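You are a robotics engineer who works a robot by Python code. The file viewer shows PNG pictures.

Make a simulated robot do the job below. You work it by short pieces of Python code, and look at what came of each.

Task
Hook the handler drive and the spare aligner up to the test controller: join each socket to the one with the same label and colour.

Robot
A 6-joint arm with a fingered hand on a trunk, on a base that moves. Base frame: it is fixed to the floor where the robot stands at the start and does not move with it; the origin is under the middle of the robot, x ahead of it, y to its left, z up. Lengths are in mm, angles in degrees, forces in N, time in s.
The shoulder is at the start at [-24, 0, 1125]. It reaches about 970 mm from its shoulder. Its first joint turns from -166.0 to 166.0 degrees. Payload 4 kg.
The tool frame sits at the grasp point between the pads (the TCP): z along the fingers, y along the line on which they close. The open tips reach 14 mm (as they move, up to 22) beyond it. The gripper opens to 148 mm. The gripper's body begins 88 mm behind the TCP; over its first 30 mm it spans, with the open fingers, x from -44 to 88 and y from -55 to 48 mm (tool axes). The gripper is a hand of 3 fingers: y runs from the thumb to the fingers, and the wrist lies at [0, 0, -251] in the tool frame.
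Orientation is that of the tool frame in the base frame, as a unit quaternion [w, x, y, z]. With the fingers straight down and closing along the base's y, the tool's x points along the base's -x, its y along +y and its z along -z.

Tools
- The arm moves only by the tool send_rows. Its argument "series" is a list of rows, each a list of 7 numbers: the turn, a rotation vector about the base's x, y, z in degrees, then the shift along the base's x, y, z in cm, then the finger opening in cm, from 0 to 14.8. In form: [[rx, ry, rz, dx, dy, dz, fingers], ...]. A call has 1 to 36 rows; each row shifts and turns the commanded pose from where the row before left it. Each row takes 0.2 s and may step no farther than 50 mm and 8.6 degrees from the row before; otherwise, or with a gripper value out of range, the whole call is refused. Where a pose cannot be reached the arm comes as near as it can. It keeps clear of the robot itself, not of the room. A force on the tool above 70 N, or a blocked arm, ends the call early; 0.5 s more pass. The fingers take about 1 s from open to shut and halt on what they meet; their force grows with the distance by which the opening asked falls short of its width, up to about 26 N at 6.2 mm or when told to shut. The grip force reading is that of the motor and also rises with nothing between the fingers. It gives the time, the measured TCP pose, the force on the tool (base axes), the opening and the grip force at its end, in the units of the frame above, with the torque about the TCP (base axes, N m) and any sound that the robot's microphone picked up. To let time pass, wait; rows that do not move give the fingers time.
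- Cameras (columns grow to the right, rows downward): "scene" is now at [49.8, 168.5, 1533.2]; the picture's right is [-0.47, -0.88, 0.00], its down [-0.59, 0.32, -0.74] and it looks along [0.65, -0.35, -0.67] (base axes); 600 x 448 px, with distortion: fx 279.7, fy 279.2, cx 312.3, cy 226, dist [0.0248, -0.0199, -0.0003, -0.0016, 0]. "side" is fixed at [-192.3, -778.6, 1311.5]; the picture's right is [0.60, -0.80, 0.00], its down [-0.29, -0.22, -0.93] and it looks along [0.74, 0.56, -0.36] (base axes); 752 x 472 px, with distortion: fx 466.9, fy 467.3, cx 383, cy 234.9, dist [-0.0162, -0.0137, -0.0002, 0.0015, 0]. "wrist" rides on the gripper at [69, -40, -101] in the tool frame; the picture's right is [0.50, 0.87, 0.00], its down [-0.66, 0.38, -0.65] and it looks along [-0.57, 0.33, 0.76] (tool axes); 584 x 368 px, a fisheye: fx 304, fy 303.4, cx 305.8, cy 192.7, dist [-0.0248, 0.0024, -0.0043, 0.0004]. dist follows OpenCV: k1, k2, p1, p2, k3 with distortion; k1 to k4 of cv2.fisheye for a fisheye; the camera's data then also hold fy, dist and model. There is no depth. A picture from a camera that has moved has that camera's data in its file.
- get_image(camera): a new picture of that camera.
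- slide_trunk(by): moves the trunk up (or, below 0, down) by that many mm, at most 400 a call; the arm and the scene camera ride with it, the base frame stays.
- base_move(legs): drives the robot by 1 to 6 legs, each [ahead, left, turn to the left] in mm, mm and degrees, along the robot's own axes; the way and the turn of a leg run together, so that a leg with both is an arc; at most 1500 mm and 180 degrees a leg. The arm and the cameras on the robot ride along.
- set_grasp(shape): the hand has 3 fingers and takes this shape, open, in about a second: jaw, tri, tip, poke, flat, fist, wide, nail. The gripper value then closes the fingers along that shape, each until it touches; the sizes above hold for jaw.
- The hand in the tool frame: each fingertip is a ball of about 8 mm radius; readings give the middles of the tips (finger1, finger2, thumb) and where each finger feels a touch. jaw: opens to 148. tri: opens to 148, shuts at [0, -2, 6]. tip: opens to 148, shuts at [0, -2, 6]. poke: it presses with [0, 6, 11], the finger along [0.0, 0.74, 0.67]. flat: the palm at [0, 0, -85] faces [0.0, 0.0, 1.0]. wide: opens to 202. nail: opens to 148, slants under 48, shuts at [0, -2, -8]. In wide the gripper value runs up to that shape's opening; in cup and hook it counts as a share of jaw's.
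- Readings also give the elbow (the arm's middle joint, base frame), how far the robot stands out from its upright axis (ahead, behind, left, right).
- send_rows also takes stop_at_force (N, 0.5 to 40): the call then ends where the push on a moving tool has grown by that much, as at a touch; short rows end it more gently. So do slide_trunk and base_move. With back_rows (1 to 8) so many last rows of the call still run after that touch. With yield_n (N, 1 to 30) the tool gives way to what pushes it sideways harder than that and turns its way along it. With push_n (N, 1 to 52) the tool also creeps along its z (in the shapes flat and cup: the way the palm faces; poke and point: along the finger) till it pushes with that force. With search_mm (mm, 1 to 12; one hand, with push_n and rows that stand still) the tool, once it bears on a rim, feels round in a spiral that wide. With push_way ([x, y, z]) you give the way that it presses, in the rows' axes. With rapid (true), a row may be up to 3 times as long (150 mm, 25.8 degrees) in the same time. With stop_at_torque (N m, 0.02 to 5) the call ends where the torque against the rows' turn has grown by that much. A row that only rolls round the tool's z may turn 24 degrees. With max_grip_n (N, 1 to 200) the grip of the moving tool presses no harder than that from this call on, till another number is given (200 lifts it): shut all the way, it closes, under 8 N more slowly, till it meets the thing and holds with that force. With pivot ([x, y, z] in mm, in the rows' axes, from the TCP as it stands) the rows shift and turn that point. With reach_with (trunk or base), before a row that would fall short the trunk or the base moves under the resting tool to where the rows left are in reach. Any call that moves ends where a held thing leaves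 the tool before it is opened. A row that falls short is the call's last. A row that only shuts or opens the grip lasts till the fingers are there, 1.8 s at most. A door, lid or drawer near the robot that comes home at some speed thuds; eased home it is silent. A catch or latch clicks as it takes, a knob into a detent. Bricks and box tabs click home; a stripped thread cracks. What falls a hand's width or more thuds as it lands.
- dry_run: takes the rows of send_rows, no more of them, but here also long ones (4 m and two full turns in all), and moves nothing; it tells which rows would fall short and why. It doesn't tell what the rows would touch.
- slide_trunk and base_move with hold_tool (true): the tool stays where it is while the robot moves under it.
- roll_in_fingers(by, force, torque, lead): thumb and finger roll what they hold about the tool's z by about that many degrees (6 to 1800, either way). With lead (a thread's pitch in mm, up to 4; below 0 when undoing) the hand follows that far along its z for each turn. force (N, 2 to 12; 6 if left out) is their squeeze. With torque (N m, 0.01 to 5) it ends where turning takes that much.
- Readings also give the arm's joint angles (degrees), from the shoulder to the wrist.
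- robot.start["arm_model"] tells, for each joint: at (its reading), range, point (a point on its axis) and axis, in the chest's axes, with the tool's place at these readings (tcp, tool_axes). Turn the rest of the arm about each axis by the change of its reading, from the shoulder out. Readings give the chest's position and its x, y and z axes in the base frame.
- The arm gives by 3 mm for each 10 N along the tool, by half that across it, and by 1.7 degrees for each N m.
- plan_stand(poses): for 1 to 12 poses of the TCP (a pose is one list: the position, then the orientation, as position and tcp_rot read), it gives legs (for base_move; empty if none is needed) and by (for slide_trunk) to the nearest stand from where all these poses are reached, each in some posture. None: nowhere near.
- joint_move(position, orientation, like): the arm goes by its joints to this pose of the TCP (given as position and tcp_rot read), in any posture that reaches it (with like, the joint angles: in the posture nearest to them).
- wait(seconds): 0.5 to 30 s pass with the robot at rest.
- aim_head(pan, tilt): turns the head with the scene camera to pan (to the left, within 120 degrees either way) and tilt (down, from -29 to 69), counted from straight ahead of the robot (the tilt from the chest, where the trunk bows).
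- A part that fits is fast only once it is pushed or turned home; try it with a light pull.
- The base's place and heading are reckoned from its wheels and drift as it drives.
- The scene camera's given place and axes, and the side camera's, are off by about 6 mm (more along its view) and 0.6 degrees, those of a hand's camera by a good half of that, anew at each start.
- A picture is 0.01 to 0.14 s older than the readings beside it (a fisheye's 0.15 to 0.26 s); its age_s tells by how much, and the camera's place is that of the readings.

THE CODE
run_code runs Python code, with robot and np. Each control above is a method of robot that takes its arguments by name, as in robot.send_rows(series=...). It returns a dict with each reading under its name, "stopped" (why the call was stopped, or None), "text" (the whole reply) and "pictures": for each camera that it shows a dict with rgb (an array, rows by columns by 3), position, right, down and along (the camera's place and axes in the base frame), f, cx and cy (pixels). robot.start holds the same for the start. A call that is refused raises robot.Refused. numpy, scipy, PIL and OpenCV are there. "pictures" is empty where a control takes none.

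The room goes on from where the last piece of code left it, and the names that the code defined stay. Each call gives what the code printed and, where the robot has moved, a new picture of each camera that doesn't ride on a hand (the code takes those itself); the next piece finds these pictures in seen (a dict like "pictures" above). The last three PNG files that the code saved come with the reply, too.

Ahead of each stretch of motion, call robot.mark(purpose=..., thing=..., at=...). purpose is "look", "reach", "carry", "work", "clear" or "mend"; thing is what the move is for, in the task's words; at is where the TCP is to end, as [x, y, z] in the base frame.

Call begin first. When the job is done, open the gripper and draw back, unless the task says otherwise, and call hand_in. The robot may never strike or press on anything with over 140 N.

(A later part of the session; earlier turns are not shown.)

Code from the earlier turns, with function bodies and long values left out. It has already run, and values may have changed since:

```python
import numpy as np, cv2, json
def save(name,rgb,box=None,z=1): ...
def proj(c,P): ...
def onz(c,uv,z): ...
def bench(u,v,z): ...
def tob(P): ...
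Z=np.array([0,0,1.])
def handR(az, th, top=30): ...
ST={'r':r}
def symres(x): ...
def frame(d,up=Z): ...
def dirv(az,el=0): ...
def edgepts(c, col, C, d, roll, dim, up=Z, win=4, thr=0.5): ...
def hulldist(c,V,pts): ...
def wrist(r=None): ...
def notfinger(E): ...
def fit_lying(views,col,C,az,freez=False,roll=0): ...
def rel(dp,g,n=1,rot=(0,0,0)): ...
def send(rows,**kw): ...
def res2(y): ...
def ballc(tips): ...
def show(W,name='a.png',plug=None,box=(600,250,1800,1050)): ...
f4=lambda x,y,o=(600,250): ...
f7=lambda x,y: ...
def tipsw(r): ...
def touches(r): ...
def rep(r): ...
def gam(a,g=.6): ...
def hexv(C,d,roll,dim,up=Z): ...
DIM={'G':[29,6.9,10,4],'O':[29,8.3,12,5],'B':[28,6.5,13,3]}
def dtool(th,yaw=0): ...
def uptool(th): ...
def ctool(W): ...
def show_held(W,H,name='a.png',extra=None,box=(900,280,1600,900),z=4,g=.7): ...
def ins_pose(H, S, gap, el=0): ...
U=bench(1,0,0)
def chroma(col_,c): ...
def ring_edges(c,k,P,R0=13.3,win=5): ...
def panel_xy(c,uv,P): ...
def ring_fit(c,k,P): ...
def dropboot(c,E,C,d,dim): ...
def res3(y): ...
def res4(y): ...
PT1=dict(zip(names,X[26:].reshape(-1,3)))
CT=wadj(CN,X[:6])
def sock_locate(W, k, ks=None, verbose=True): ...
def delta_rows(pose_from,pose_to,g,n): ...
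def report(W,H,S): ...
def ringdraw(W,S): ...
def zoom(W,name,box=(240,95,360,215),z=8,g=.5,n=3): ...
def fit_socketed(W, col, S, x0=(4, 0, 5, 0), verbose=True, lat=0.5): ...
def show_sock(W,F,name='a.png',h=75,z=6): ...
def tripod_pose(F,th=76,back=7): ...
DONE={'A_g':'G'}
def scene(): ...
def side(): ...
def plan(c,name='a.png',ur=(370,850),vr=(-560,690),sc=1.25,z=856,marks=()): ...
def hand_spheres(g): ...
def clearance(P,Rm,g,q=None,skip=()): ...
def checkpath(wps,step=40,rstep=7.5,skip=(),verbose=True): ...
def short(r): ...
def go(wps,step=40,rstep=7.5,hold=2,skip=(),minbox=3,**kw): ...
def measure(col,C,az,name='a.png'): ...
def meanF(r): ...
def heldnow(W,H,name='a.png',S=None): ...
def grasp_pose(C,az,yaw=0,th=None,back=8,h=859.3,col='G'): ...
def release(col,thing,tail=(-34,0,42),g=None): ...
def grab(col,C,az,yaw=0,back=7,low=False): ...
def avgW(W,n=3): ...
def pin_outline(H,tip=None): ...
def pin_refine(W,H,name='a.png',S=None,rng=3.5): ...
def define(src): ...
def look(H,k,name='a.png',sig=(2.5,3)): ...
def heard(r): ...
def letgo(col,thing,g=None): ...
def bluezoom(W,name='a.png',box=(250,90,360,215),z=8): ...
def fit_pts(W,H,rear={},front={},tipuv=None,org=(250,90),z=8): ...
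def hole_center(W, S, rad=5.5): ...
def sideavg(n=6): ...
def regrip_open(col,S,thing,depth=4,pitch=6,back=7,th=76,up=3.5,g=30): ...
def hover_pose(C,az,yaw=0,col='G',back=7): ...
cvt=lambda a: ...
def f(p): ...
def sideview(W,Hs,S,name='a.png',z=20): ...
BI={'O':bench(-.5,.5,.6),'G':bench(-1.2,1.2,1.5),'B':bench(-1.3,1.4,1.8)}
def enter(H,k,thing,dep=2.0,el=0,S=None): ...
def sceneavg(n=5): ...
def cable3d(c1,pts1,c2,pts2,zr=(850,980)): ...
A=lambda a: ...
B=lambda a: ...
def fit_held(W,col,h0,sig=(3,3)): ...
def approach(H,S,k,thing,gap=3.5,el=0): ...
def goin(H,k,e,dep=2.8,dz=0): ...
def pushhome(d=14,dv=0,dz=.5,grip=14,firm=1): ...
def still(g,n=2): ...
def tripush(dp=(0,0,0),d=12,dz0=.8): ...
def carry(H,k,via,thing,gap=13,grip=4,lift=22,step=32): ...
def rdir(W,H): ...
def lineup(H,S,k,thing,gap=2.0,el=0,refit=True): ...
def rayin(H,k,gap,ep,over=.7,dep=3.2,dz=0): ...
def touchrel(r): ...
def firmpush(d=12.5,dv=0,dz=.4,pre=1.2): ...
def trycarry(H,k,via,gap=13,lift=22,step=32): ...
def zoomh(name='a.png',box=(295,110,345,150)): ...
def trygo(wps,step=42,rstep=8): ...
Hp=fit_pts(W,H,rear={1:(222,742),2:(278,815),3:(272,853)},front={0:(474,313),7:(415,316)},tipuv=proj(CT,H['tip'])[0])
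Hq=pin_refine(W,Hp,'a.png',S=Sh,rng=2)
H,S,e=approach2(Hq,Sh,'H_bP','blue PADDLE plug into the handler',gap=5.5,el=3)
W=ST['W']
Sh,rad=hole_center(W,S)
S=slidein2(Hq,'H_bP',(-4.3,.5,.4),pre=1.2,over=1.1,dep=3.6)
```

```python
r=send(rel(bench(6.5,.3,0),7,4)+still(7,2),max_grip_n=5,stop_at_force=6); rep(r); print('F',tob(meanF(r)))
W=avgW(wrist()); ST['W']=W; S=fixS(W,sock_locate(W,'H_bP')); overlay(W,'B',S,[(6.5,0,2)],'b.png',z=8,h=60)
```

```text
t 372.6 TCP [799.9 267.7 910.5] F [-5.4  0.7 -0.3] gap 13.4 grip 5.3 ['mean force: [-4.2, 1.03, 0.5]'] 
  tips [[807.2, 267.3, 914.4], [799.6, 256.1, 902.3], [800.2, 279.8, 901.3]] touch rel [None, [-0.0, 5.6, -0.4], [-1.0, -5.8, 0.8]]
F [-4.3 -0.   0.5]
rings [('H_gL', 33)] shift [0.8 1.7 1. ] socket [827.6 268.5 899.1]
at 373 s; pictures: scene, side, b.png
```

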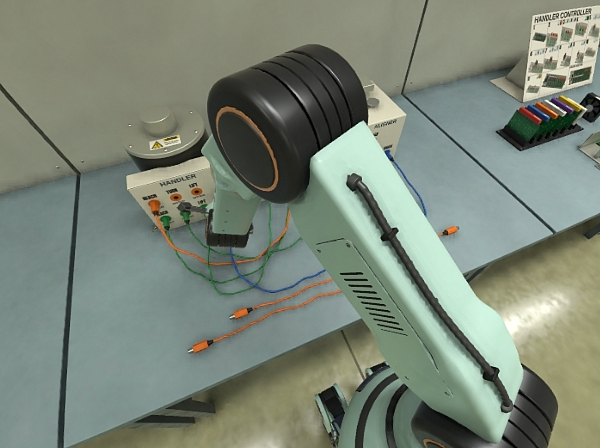

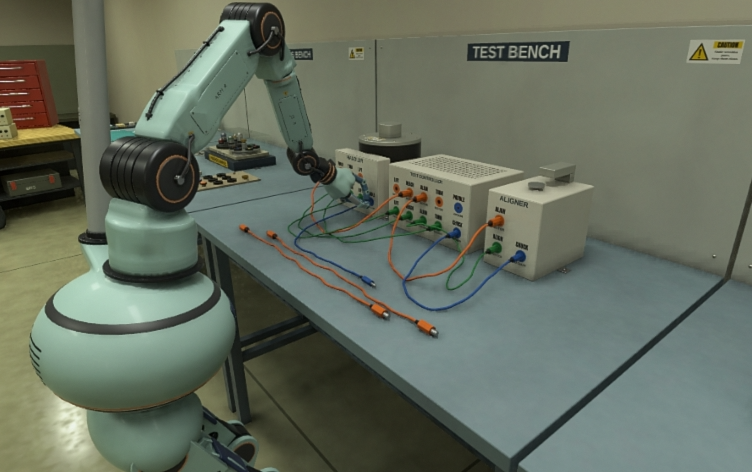

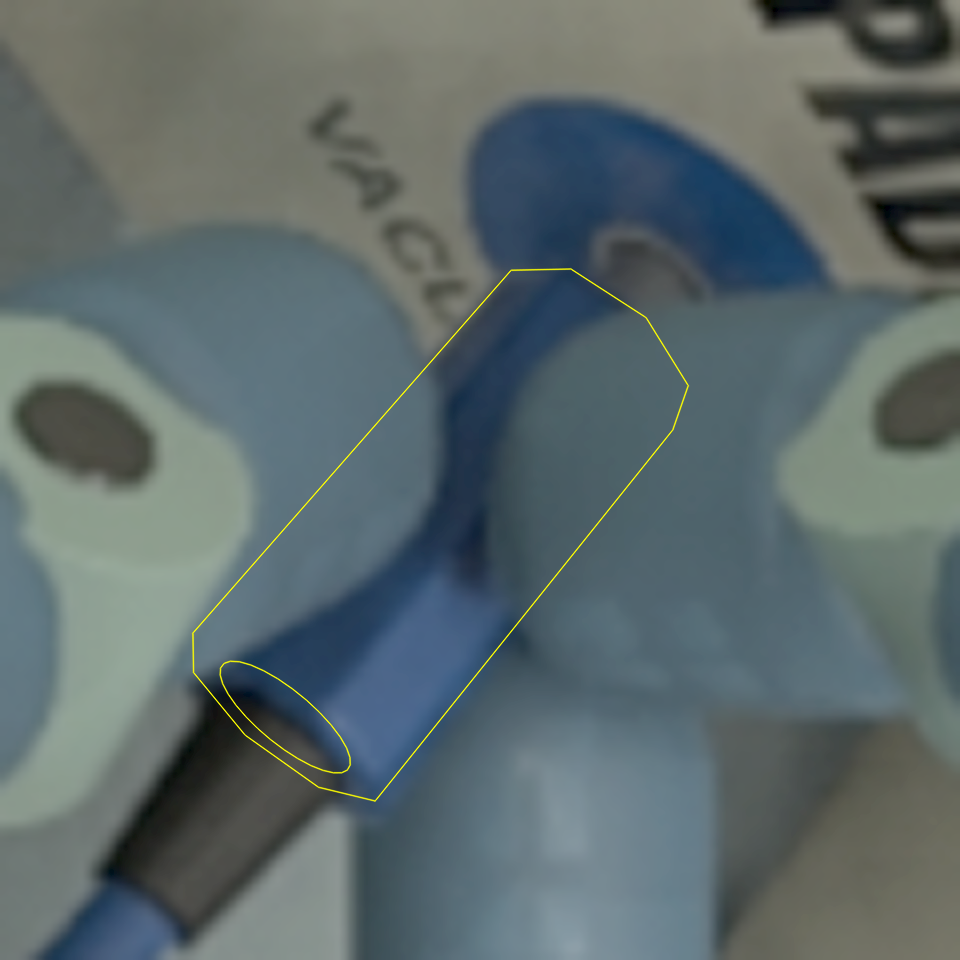

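```python
b_=tob(PT1['H_bP']); S2=bench(826.8,b_[1]+1.7,b_[2]+2.3)
W=regrip_open('B',S2,'blue PADDLE plug at the handler',depth=6.3,pitch=3,th=74,up=0,g=26)
S=fixS(W,sock_locate(W,'H_bP')); overlay(W,'B',S,[(6.3,0,3)],'a.png',z=8,h=60); save('c.png',W['rgb'],None,2)
Fs={'C':S+dirv(0,3)*(6.3-13-14.5),'d':dirv(0,3)}; Pt,Rt=tripod_pose(Fs,74); print('want',tob(Pt),'at',tob(W['pose'][0]),'diff',tob(Pt-W['pose'][0]))
```

```text
t 374.6 TCP [790.8 266.7 899.5] F [ 0.5  0.5 -0.6] gap 27.3 grip 0.0 ['mean force: [0.38, -0.03, 0.51]'] 
  tips [[802.1, 266.1, 918.1], [792.7, 247.5, 888.3], [793.8, 284.9, 887.3]] touch rel [None, None, None]
rings [('H_gL', 33), ('H_bP', 25)] shift [-0.5 -0.8  1.3] socket [826.3 266.  899.5]
want [792.7 265.8 899.5] at [790.7 266.1 899.6] diff [ 2.  -0.3 -0.1]
at 375 s; pictures: scene, side, a.png, c.png
```

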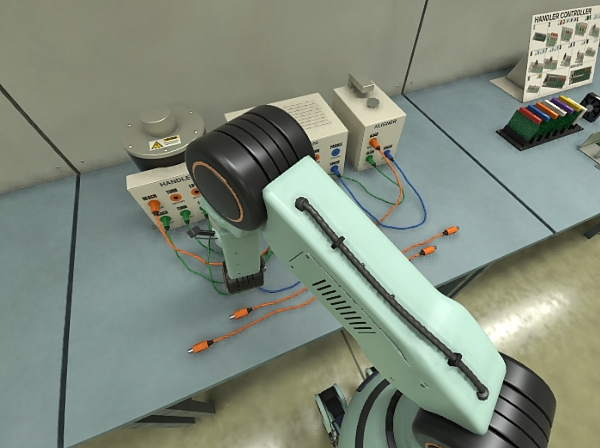

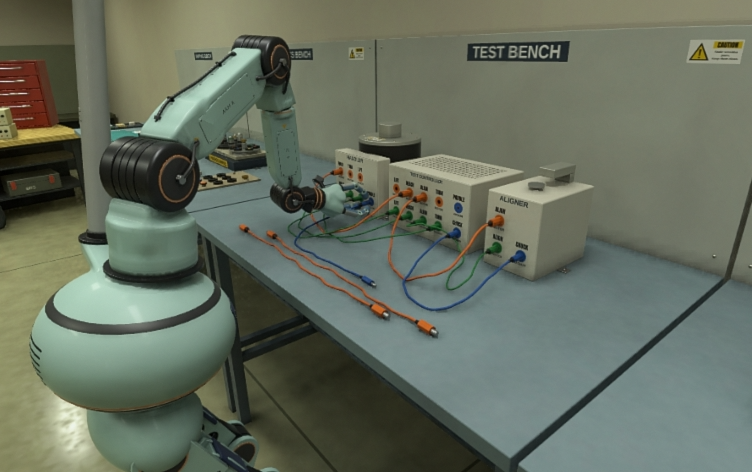

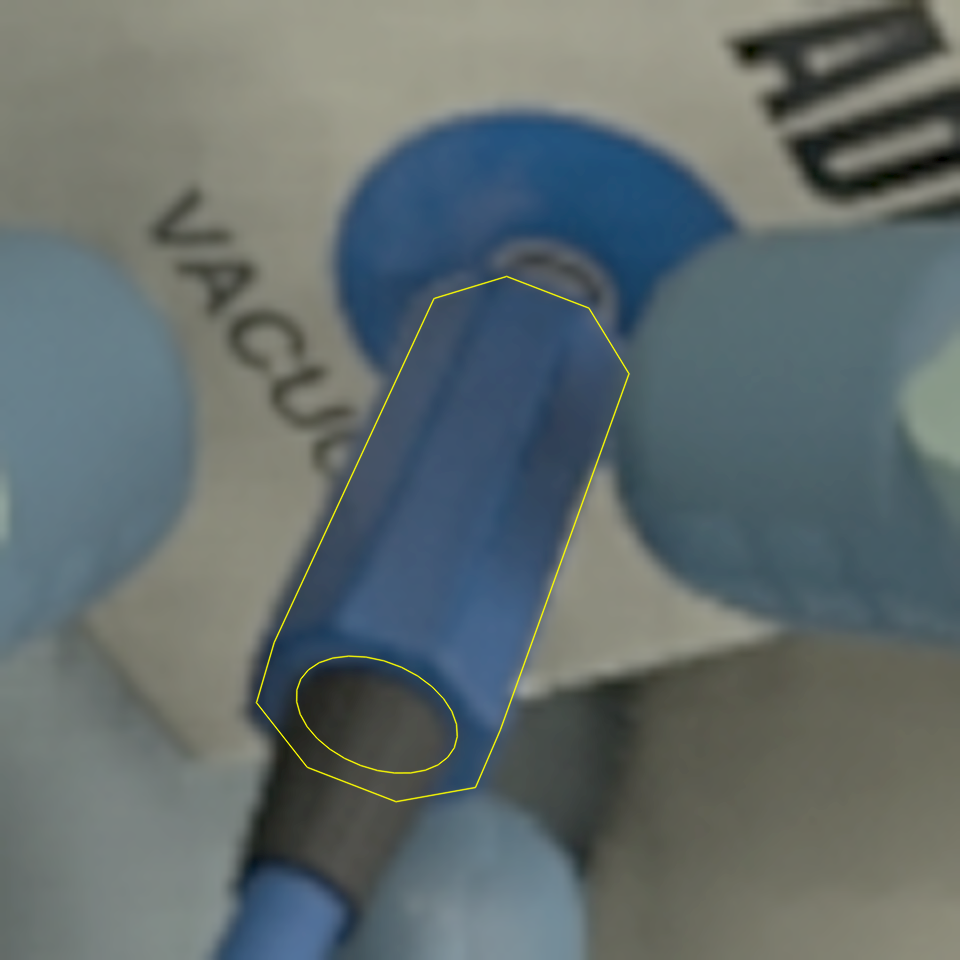

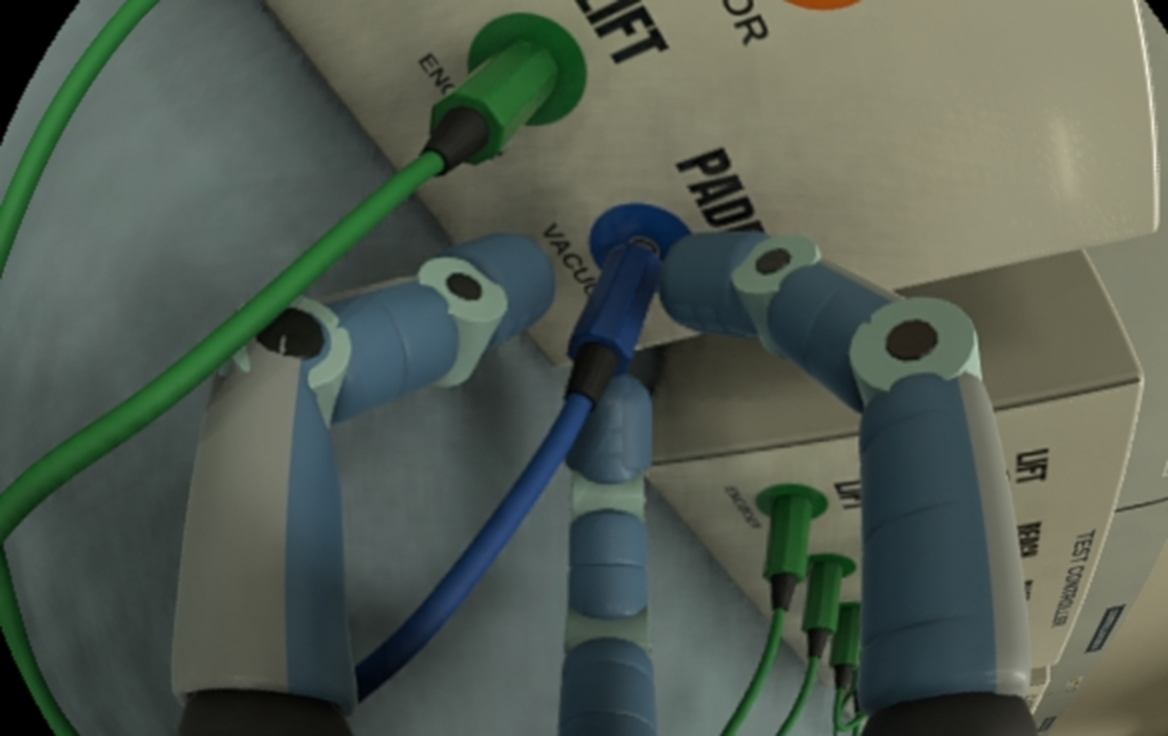

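```python
r=tripush((1.8,0,.7),d=12.5,dz0=.6)
```

```text
t 376.0 TCP [793.3 267.6 899.8] F [-0.2  0.   1.7] gap 9.8 grip 3.7 ['mean force: [-0.28, 0.72, 0.21]'] 
  tips [[802.4, 267.8, 911.3], [797.3, 255.1, 891.3], [797.3, 278.5, 891.8]] touch rel [[1.3, 0.2, -6.3], [-0.7, 4.9, 4.4], [0.3, -5.6, 4.2]]
F [-0.4  0.6  0.2]
t 377.9 TCP [801.5 269.2 901.4] F [-10.8   1.2   0.8] gap 9.8 grip 17.7 ['mean force: [-11.25, 3.91, 0.68]', 'heard: snap'] 
  tips [[810.0, 268.8, 912.1], [804.0, 258.1, 893.2], [805.1, 277.8, 895.4]] touch rel [[0.2, -1.6, -5.6], [0.3, 3.9, 4.2], [-1.2, -3.2, 2.1]]
F [-11.9   1.1   0.7]
at 378 s; pictures: scene, side, b.png
```

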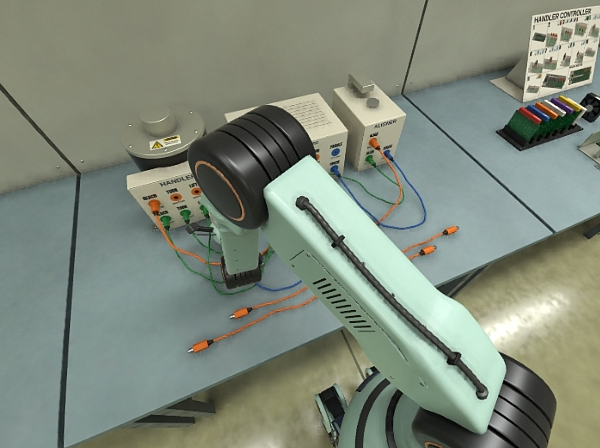

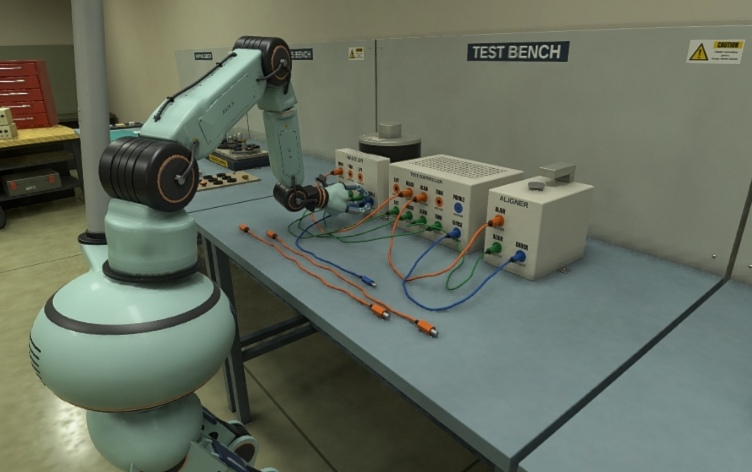

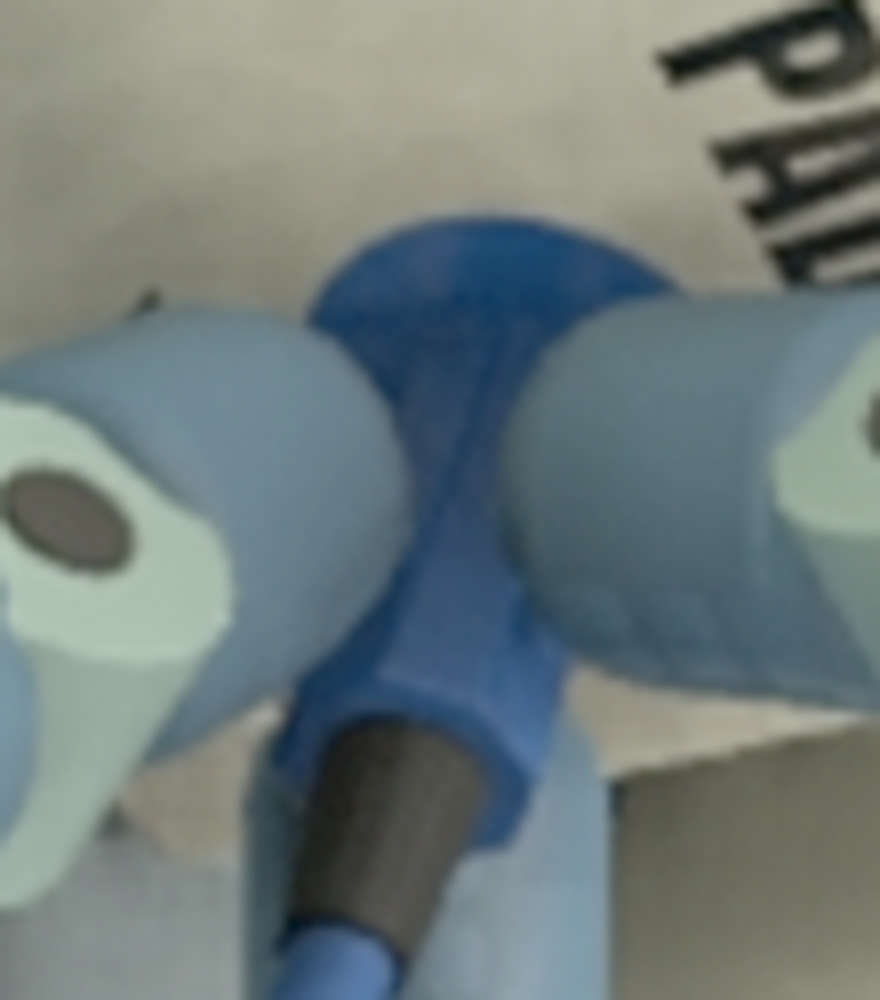

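```python
DONE['H_bP']='B'
s=sideavg(); P0=onz(s,(368,281.5),856.7)[0]; print(tob(P0))
p,res,n=fit_lying([s],'B',P0,-90); print(tob(p[:3]),p[3],res,n); C,az=p[:3],p[3]
plan(s,'a.png',(440,760),(-340,400),2.0,marks=[(C,az)])
```

```text
[543.6 -88.8 856.7]
[547.5 -83.8 856.7] -88.76901000462372 0.232770311608391 [13]
at 378 s; pictures: a.png
```

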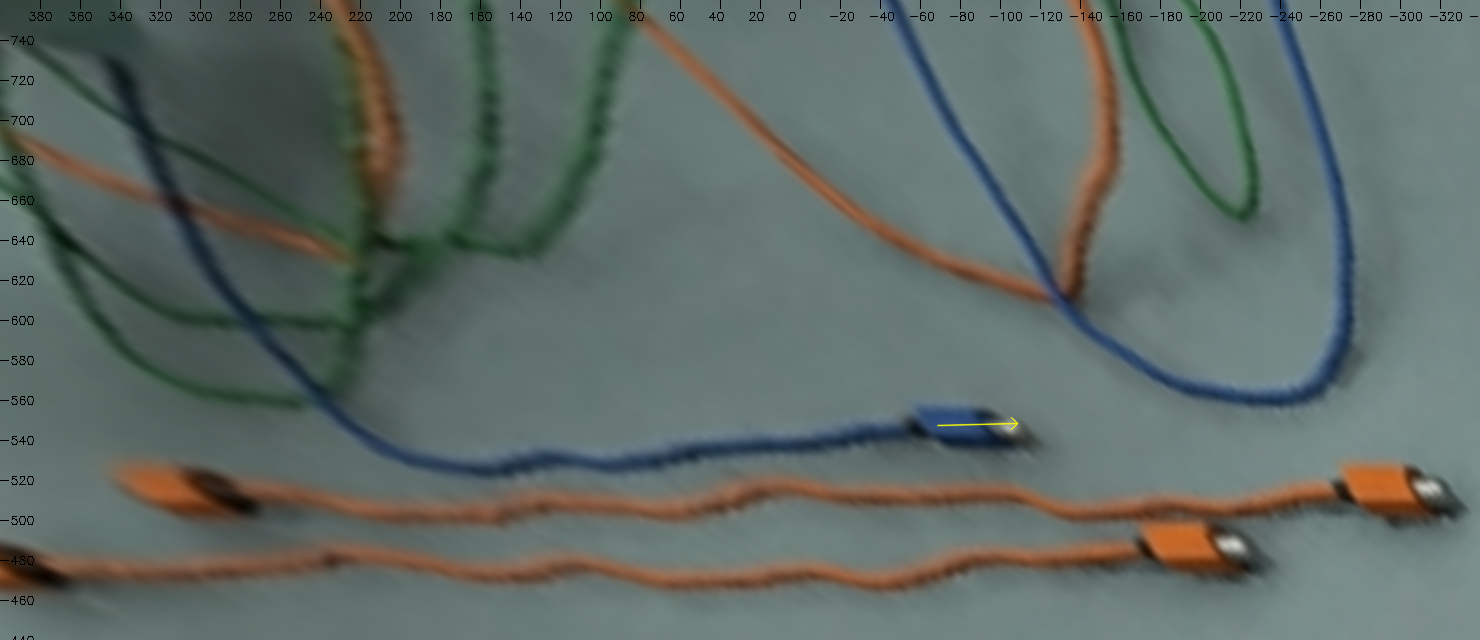

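```python
C=bench(547.5,-80,856.7); az=-88
r=letgo('B','blue PADDLE plug at the handler',g=26); rep(r)
pg,Rh=grasp_pose(C,az,0,th=50,col='B',back=7.5); ph=pg-20*dirv(az)+18*Z; g=25
robot.mark(purpose='reach',thing='other plug of the blue PADDLE lead',at=[float(a) for a in pg])
wps=[(bench(744,260,935),handR(-2,65),g),(bench(690,205,982),handR(-32,55),g),(bench(590,40,962),handR(-72,51),g),(bench(552,-30,912),handR(-86,50),g),(ph,Rh,g)]
if trygo(wps):
    r=go(wps,step=42,rstep=8); C2,az2=measure('B',C,az); az2=(az2+180)%360-180
    footprint(ST['W'],'B',C2,az2,0,g=24,name='c.png',th=50,back=7.5); c=sceneavg(); plan(c,'b.png')
```

```text
t 379.1 TCP [784.2 269.5 900.5] F [-0.6 -0.  -0.8] gap 27.5 grip 0.1 [] 
  tips [[794.7, 269.1, 919.7], [787.1, 251.5, 888.2], [786.8, 287.8, 889.2]] touch rel [None, None, None]
True every row is in reach
fingertips at the last pose, as now be
15 rows {'box': (39.0, 'row', 0, np.int64(0)), 'table': (14.9, 'row', 14, np.int64(10)), 'plug': (10.9, 'row', 0, np.int64(20), 'H_bP')} J4 35.0 112.0 J5 -54.0 J6 28.0 51.0 maxstep 13.0
t 382.6 TCP [542.2 -51.1 890. ] F [-0.3 -0.2 -0.1] gap 25.0 grip 0.2 ['mean force: [0.34, 0.1, -0.13]'] 
plug [545.7 -79.4 856.7] -90.1 moved [-1.8  0.6 -0. ] n 88 res 0.25
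at 383 s; pictures: scene, side, a.png, c.png, b.png
```

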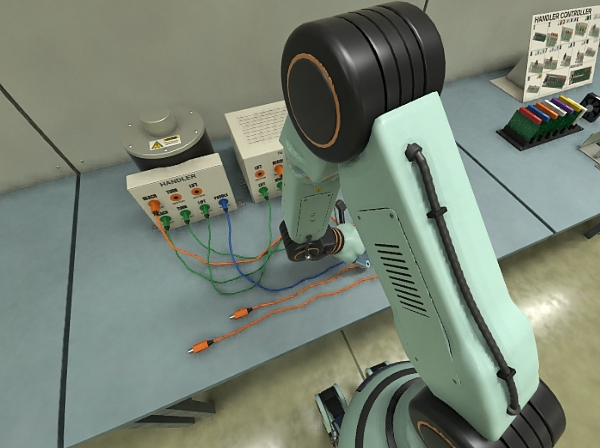

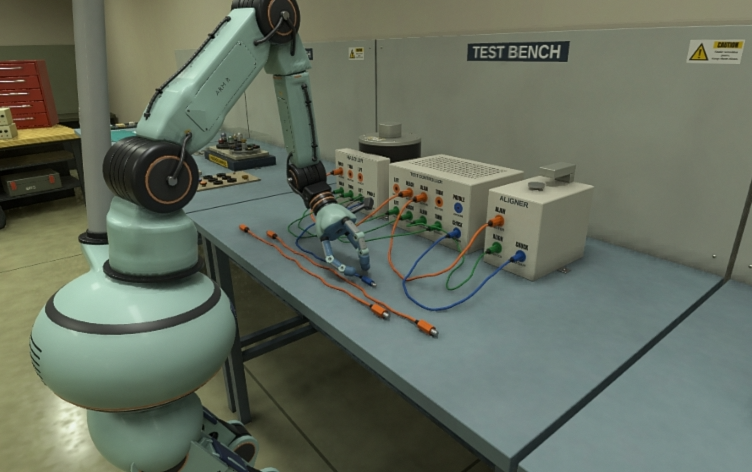

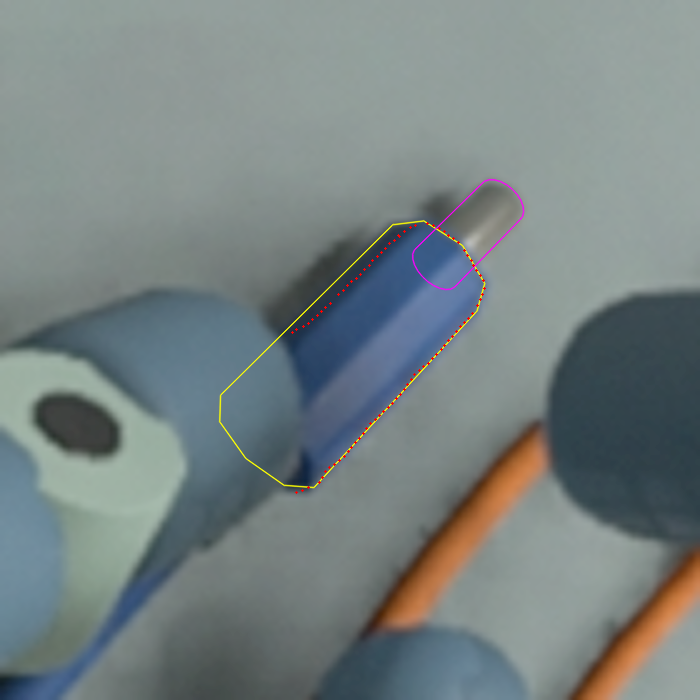

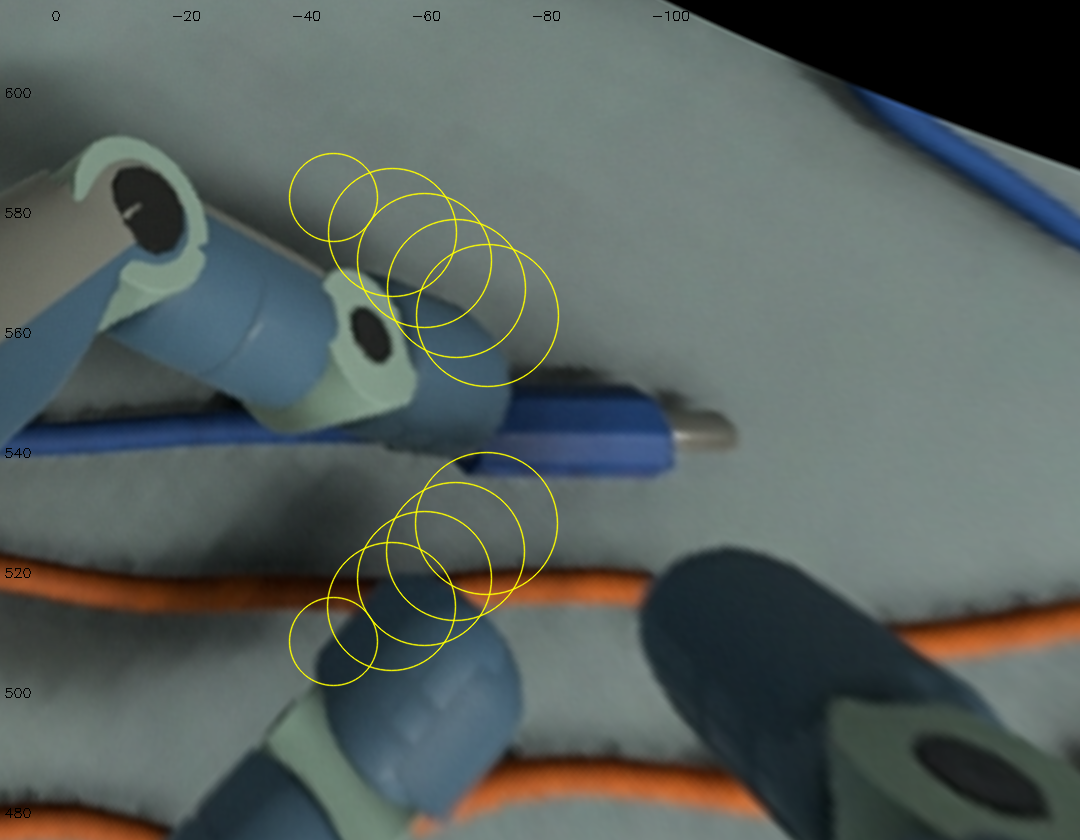

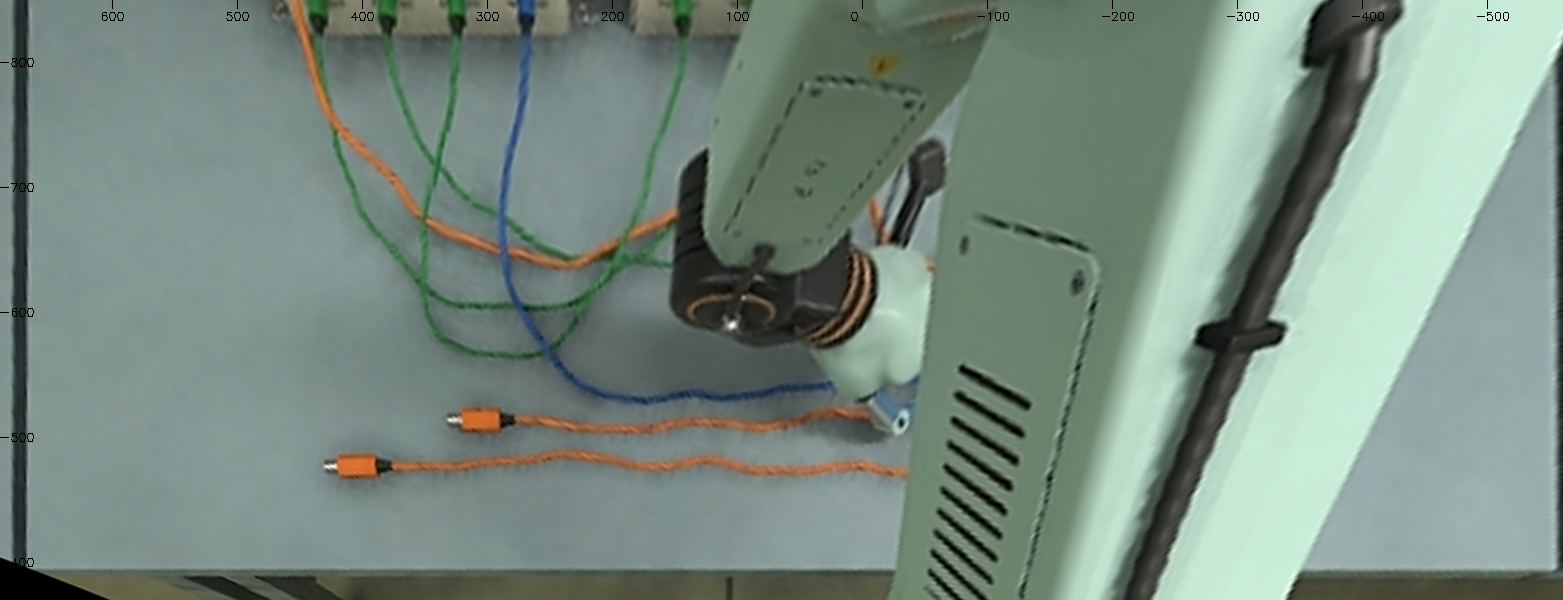

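```python
H=grab2('B',C2,az2,24,back=7.5,pre=4.5,th=46,grip=3)
bluezoom(avgW(wrist()),'b.png')
```

```text
t 384.3 TCP [550.7 -72.3 870. ] F [ 4.   0.7 14.1] gap 25.0 grip 0.1 ['mean force: [3.44, -1.57, 13.17]'] 
  tips [[550.2, -88.8, 881.3], [533.1, -70.0, 859.2], [566.6, -69.3, 860.0]] touch rel [None, [3.8, -3.3, -8.0], [-2.0, -3.7, -9.3]]
rise 1.8 dz 1.0
t 385.6 TCP [550.4 -70.9 867.8] F [0.7 0.5 1.8] gap 10.3 grip 2.8 ['mean force: [1.31, 0.93, 2.6]'] 
  tips [[549.6, -80.3, 872.0], [536.9, -72.2, 860.9], [561.6, -70.5, 858.8]] touch rel [None, [5.2, 1.1, -1.7], [-4.7, -1.6, -4.0]]
held [ 8.3 -0.  -1.7 45.9  3.1 15.1] n 27 res [0.5 0.5 0.5]
at 386 s; pictures: scene, side, a.png, c.png, b.png
```

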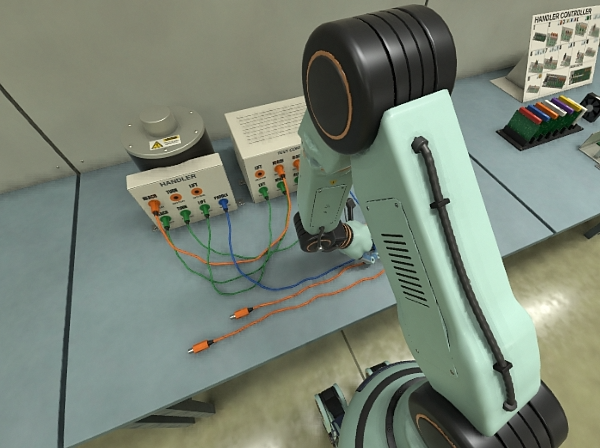

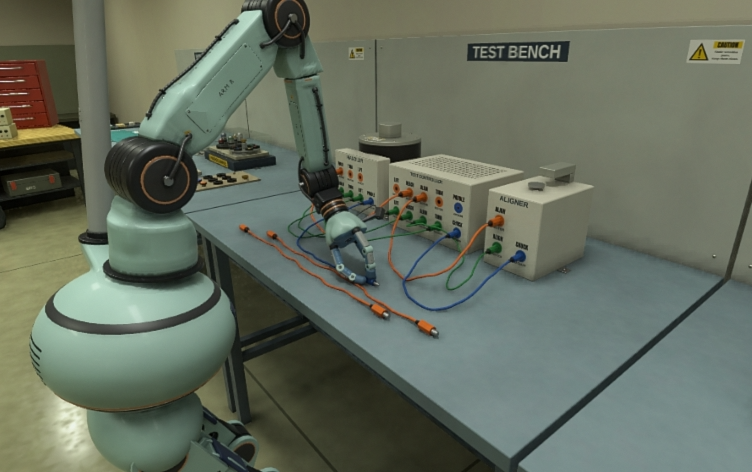

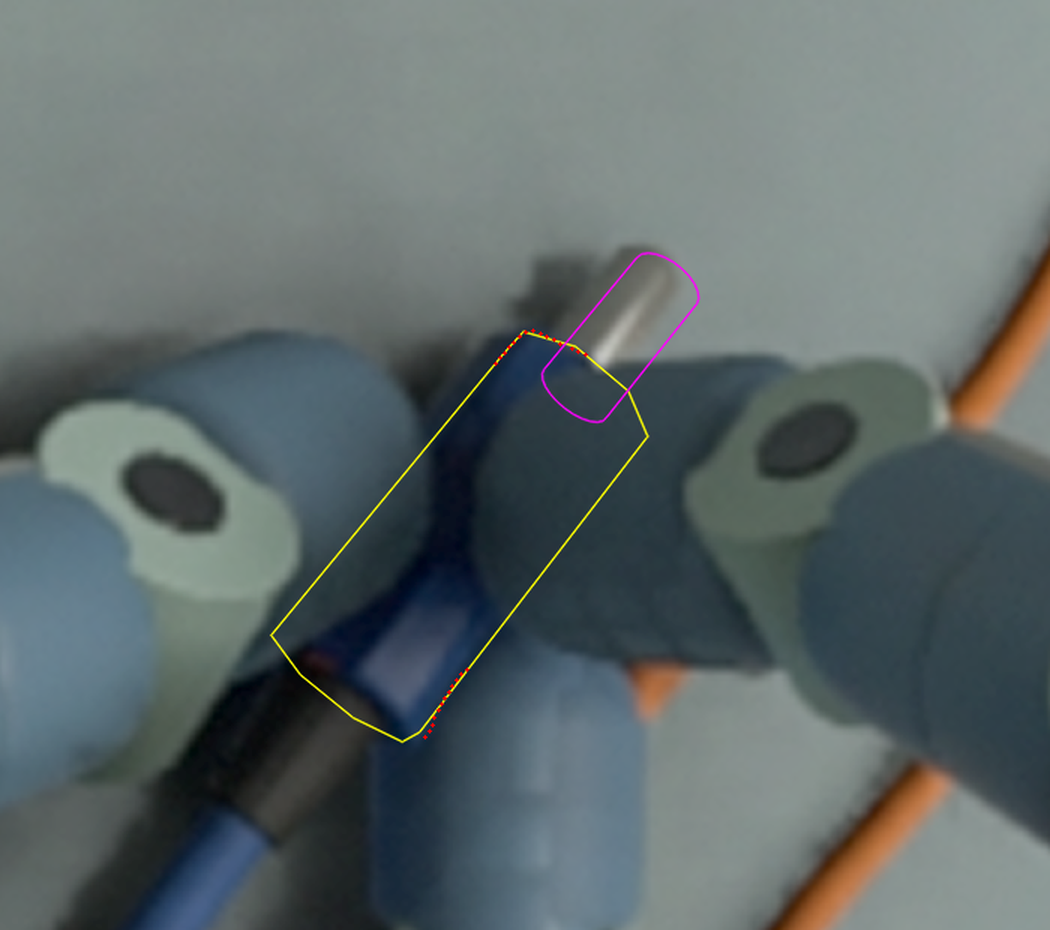

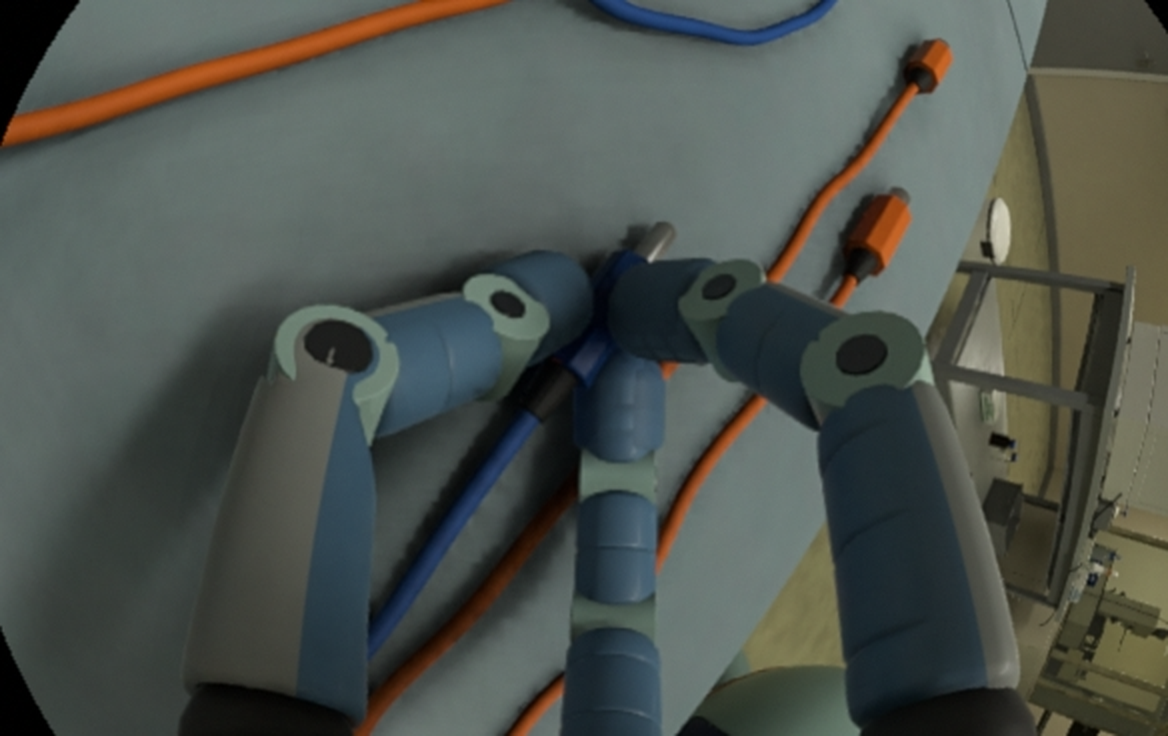

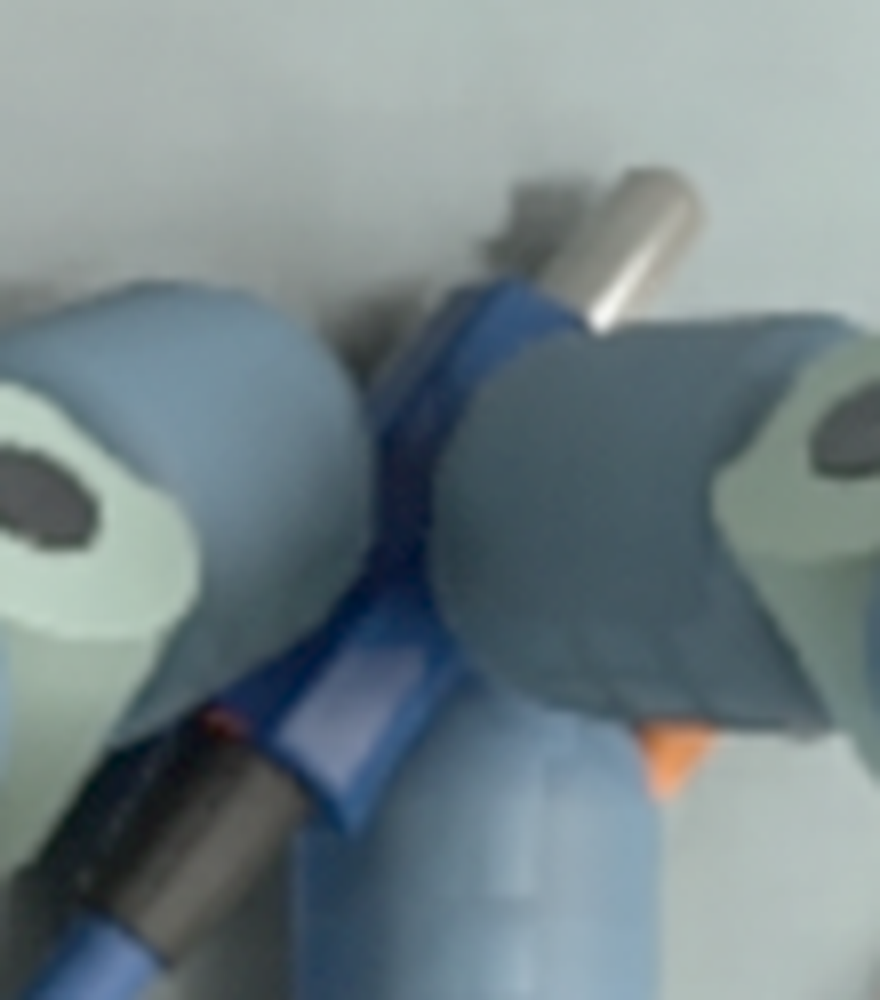

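```python
robot.mark(purpose='carry',thing='blue PADDLE plug to the controller',at=[float(a) for a in PT1['C_bP']-U*33+Z*12])
r=send(rel(Z*1.2,7,1)+still(7,2),max_grip_n=3.5); rep(r); tt=touchrel(r)
W=avgW(wrist()); 
def mkH(W,col,h):
    h=np.array(h,float); dim=DIM[col]; pin=W['tips'][1:].mean(0); d=dtool(h[3],h[4]); dd,aa,bb=frame(d,uptool(52)); Cc=pin+dd*h[0]+aa*h[1]+bb*h[2]
    return {'h':h,'C':Cc,'d':d,'col':col,'tip':Cc+d*(dim[0]/2+dim[2]),'front':Cc+d*dim[0]/2,'E':[]}
H=mkH(W,'B',[8.3,0,-3,47,2,0])
via=[(bench(578,-72,945),handR(-72,48)),(bench(660,-78,1005),handR(-36,48)),(bench(728,-80,998),handR(-9,48))]
if tt[1] is not None and tt[2] is not None and trycarry(H,'C_bP',via,lift=18):
    H,S=carry(H,'C_bP',via,'blue PADDLE plug to the controller',gap=13,grip=3.5,lift=18,step=30)
    W=ST['W']; uv=(proj(CT,hexv(H['C'],H['d'],0,DIM['B'],uptool(52)))+.5-[250,90])*8
    im=gam(np.clip(W['rgb'].astype(float)*1.25,0,255),.6); im=cv2.resize(im[90:215,250:360],None,fx=8,fy=8,interpolation=cv2.INTER_CUBIC)
    for i,q in enumerate(uv): cv2.circle(im,tuple(q.astype(int).tolist()),2,(255,255,0),-1); cv2.putText(im,str(i),tuple((q+5).astype(int).tolist()),0,.5,(255,0,0),1)
    save('b.png',im)
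```

```text
t 386.3 TCP [548.8 -73.  869.2] F [ 0.7 -0.2  0.1] gap 9.6 grip 2.5 ['mean force: [-0.16, -0.04, 0.44]'] 
  tips [[548.0, -82.3, 873.4], [535.4, -74.2, 862.3], [560.1, -72.5, 860.2]] touch rel [None, [5.4, 0.6, -1.6], [-6.3, -0.6, -0.8]]
15 rows {'box': (27.3, 'row', 14, np.int64(3)), 'table': (18.3, 'row', 0, np.int64(20)), 'plug': (57.0, 'row', 14, np.int64(10), 'C_bC')} J4 -38.0 107.0 J5 -21.0 J6 31.0 87.0 maxstep 20.0
True every row is in reach
fingertips at the last pose, as now bent (base frame): [[745.0, -265.0, 980.0], [733.0, -277.0, 96
15 rows {'box': (27.3, 'row', 14, np.int64(3)), 'table': (17.5, 'row', 0, np.int64(20)), 'plug': (57.0, 'row', 14, np.int64(10), 'C_bC')} J4 -38.0 107.0 J5 -21.0 J6 31.0 87.0 maxstep 21.0
t 390.0 TCP [778.2 -79.3 977.7] F [0.4 0.4 0.1] gap 9.6 grip 2.6 ['mean force: [0.22, 0.01, -0.59]'] 
  tips [[787.5, -79.0, 982.0], [779.4, -92.2, 970.7], [778.4, -68.1, 968.7]] touch rel [None, [-1.0, 5.5, -2.5], [1.2, -5.6, -2.1]]
rings [('C_gT', 38)] shift [-0.4  0.3  0.2] socket [826.6 -80.1 963.3]
held [ 7.5  2.3 -0.9 44.8  0.  29. ] n 40 res [0.6 0.5 0.5]
tip-socket [-13.2   1.1   7. ] axis [57.2 -2.3  2.4]
pin shift px -0.75 -2.0 score 3.37
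tip-socket [-12.8   2.    6.8] axis [57.2 -2.3  2.4]
at 390 s; pictures: scene, side, a.png, c.png, b.png
```

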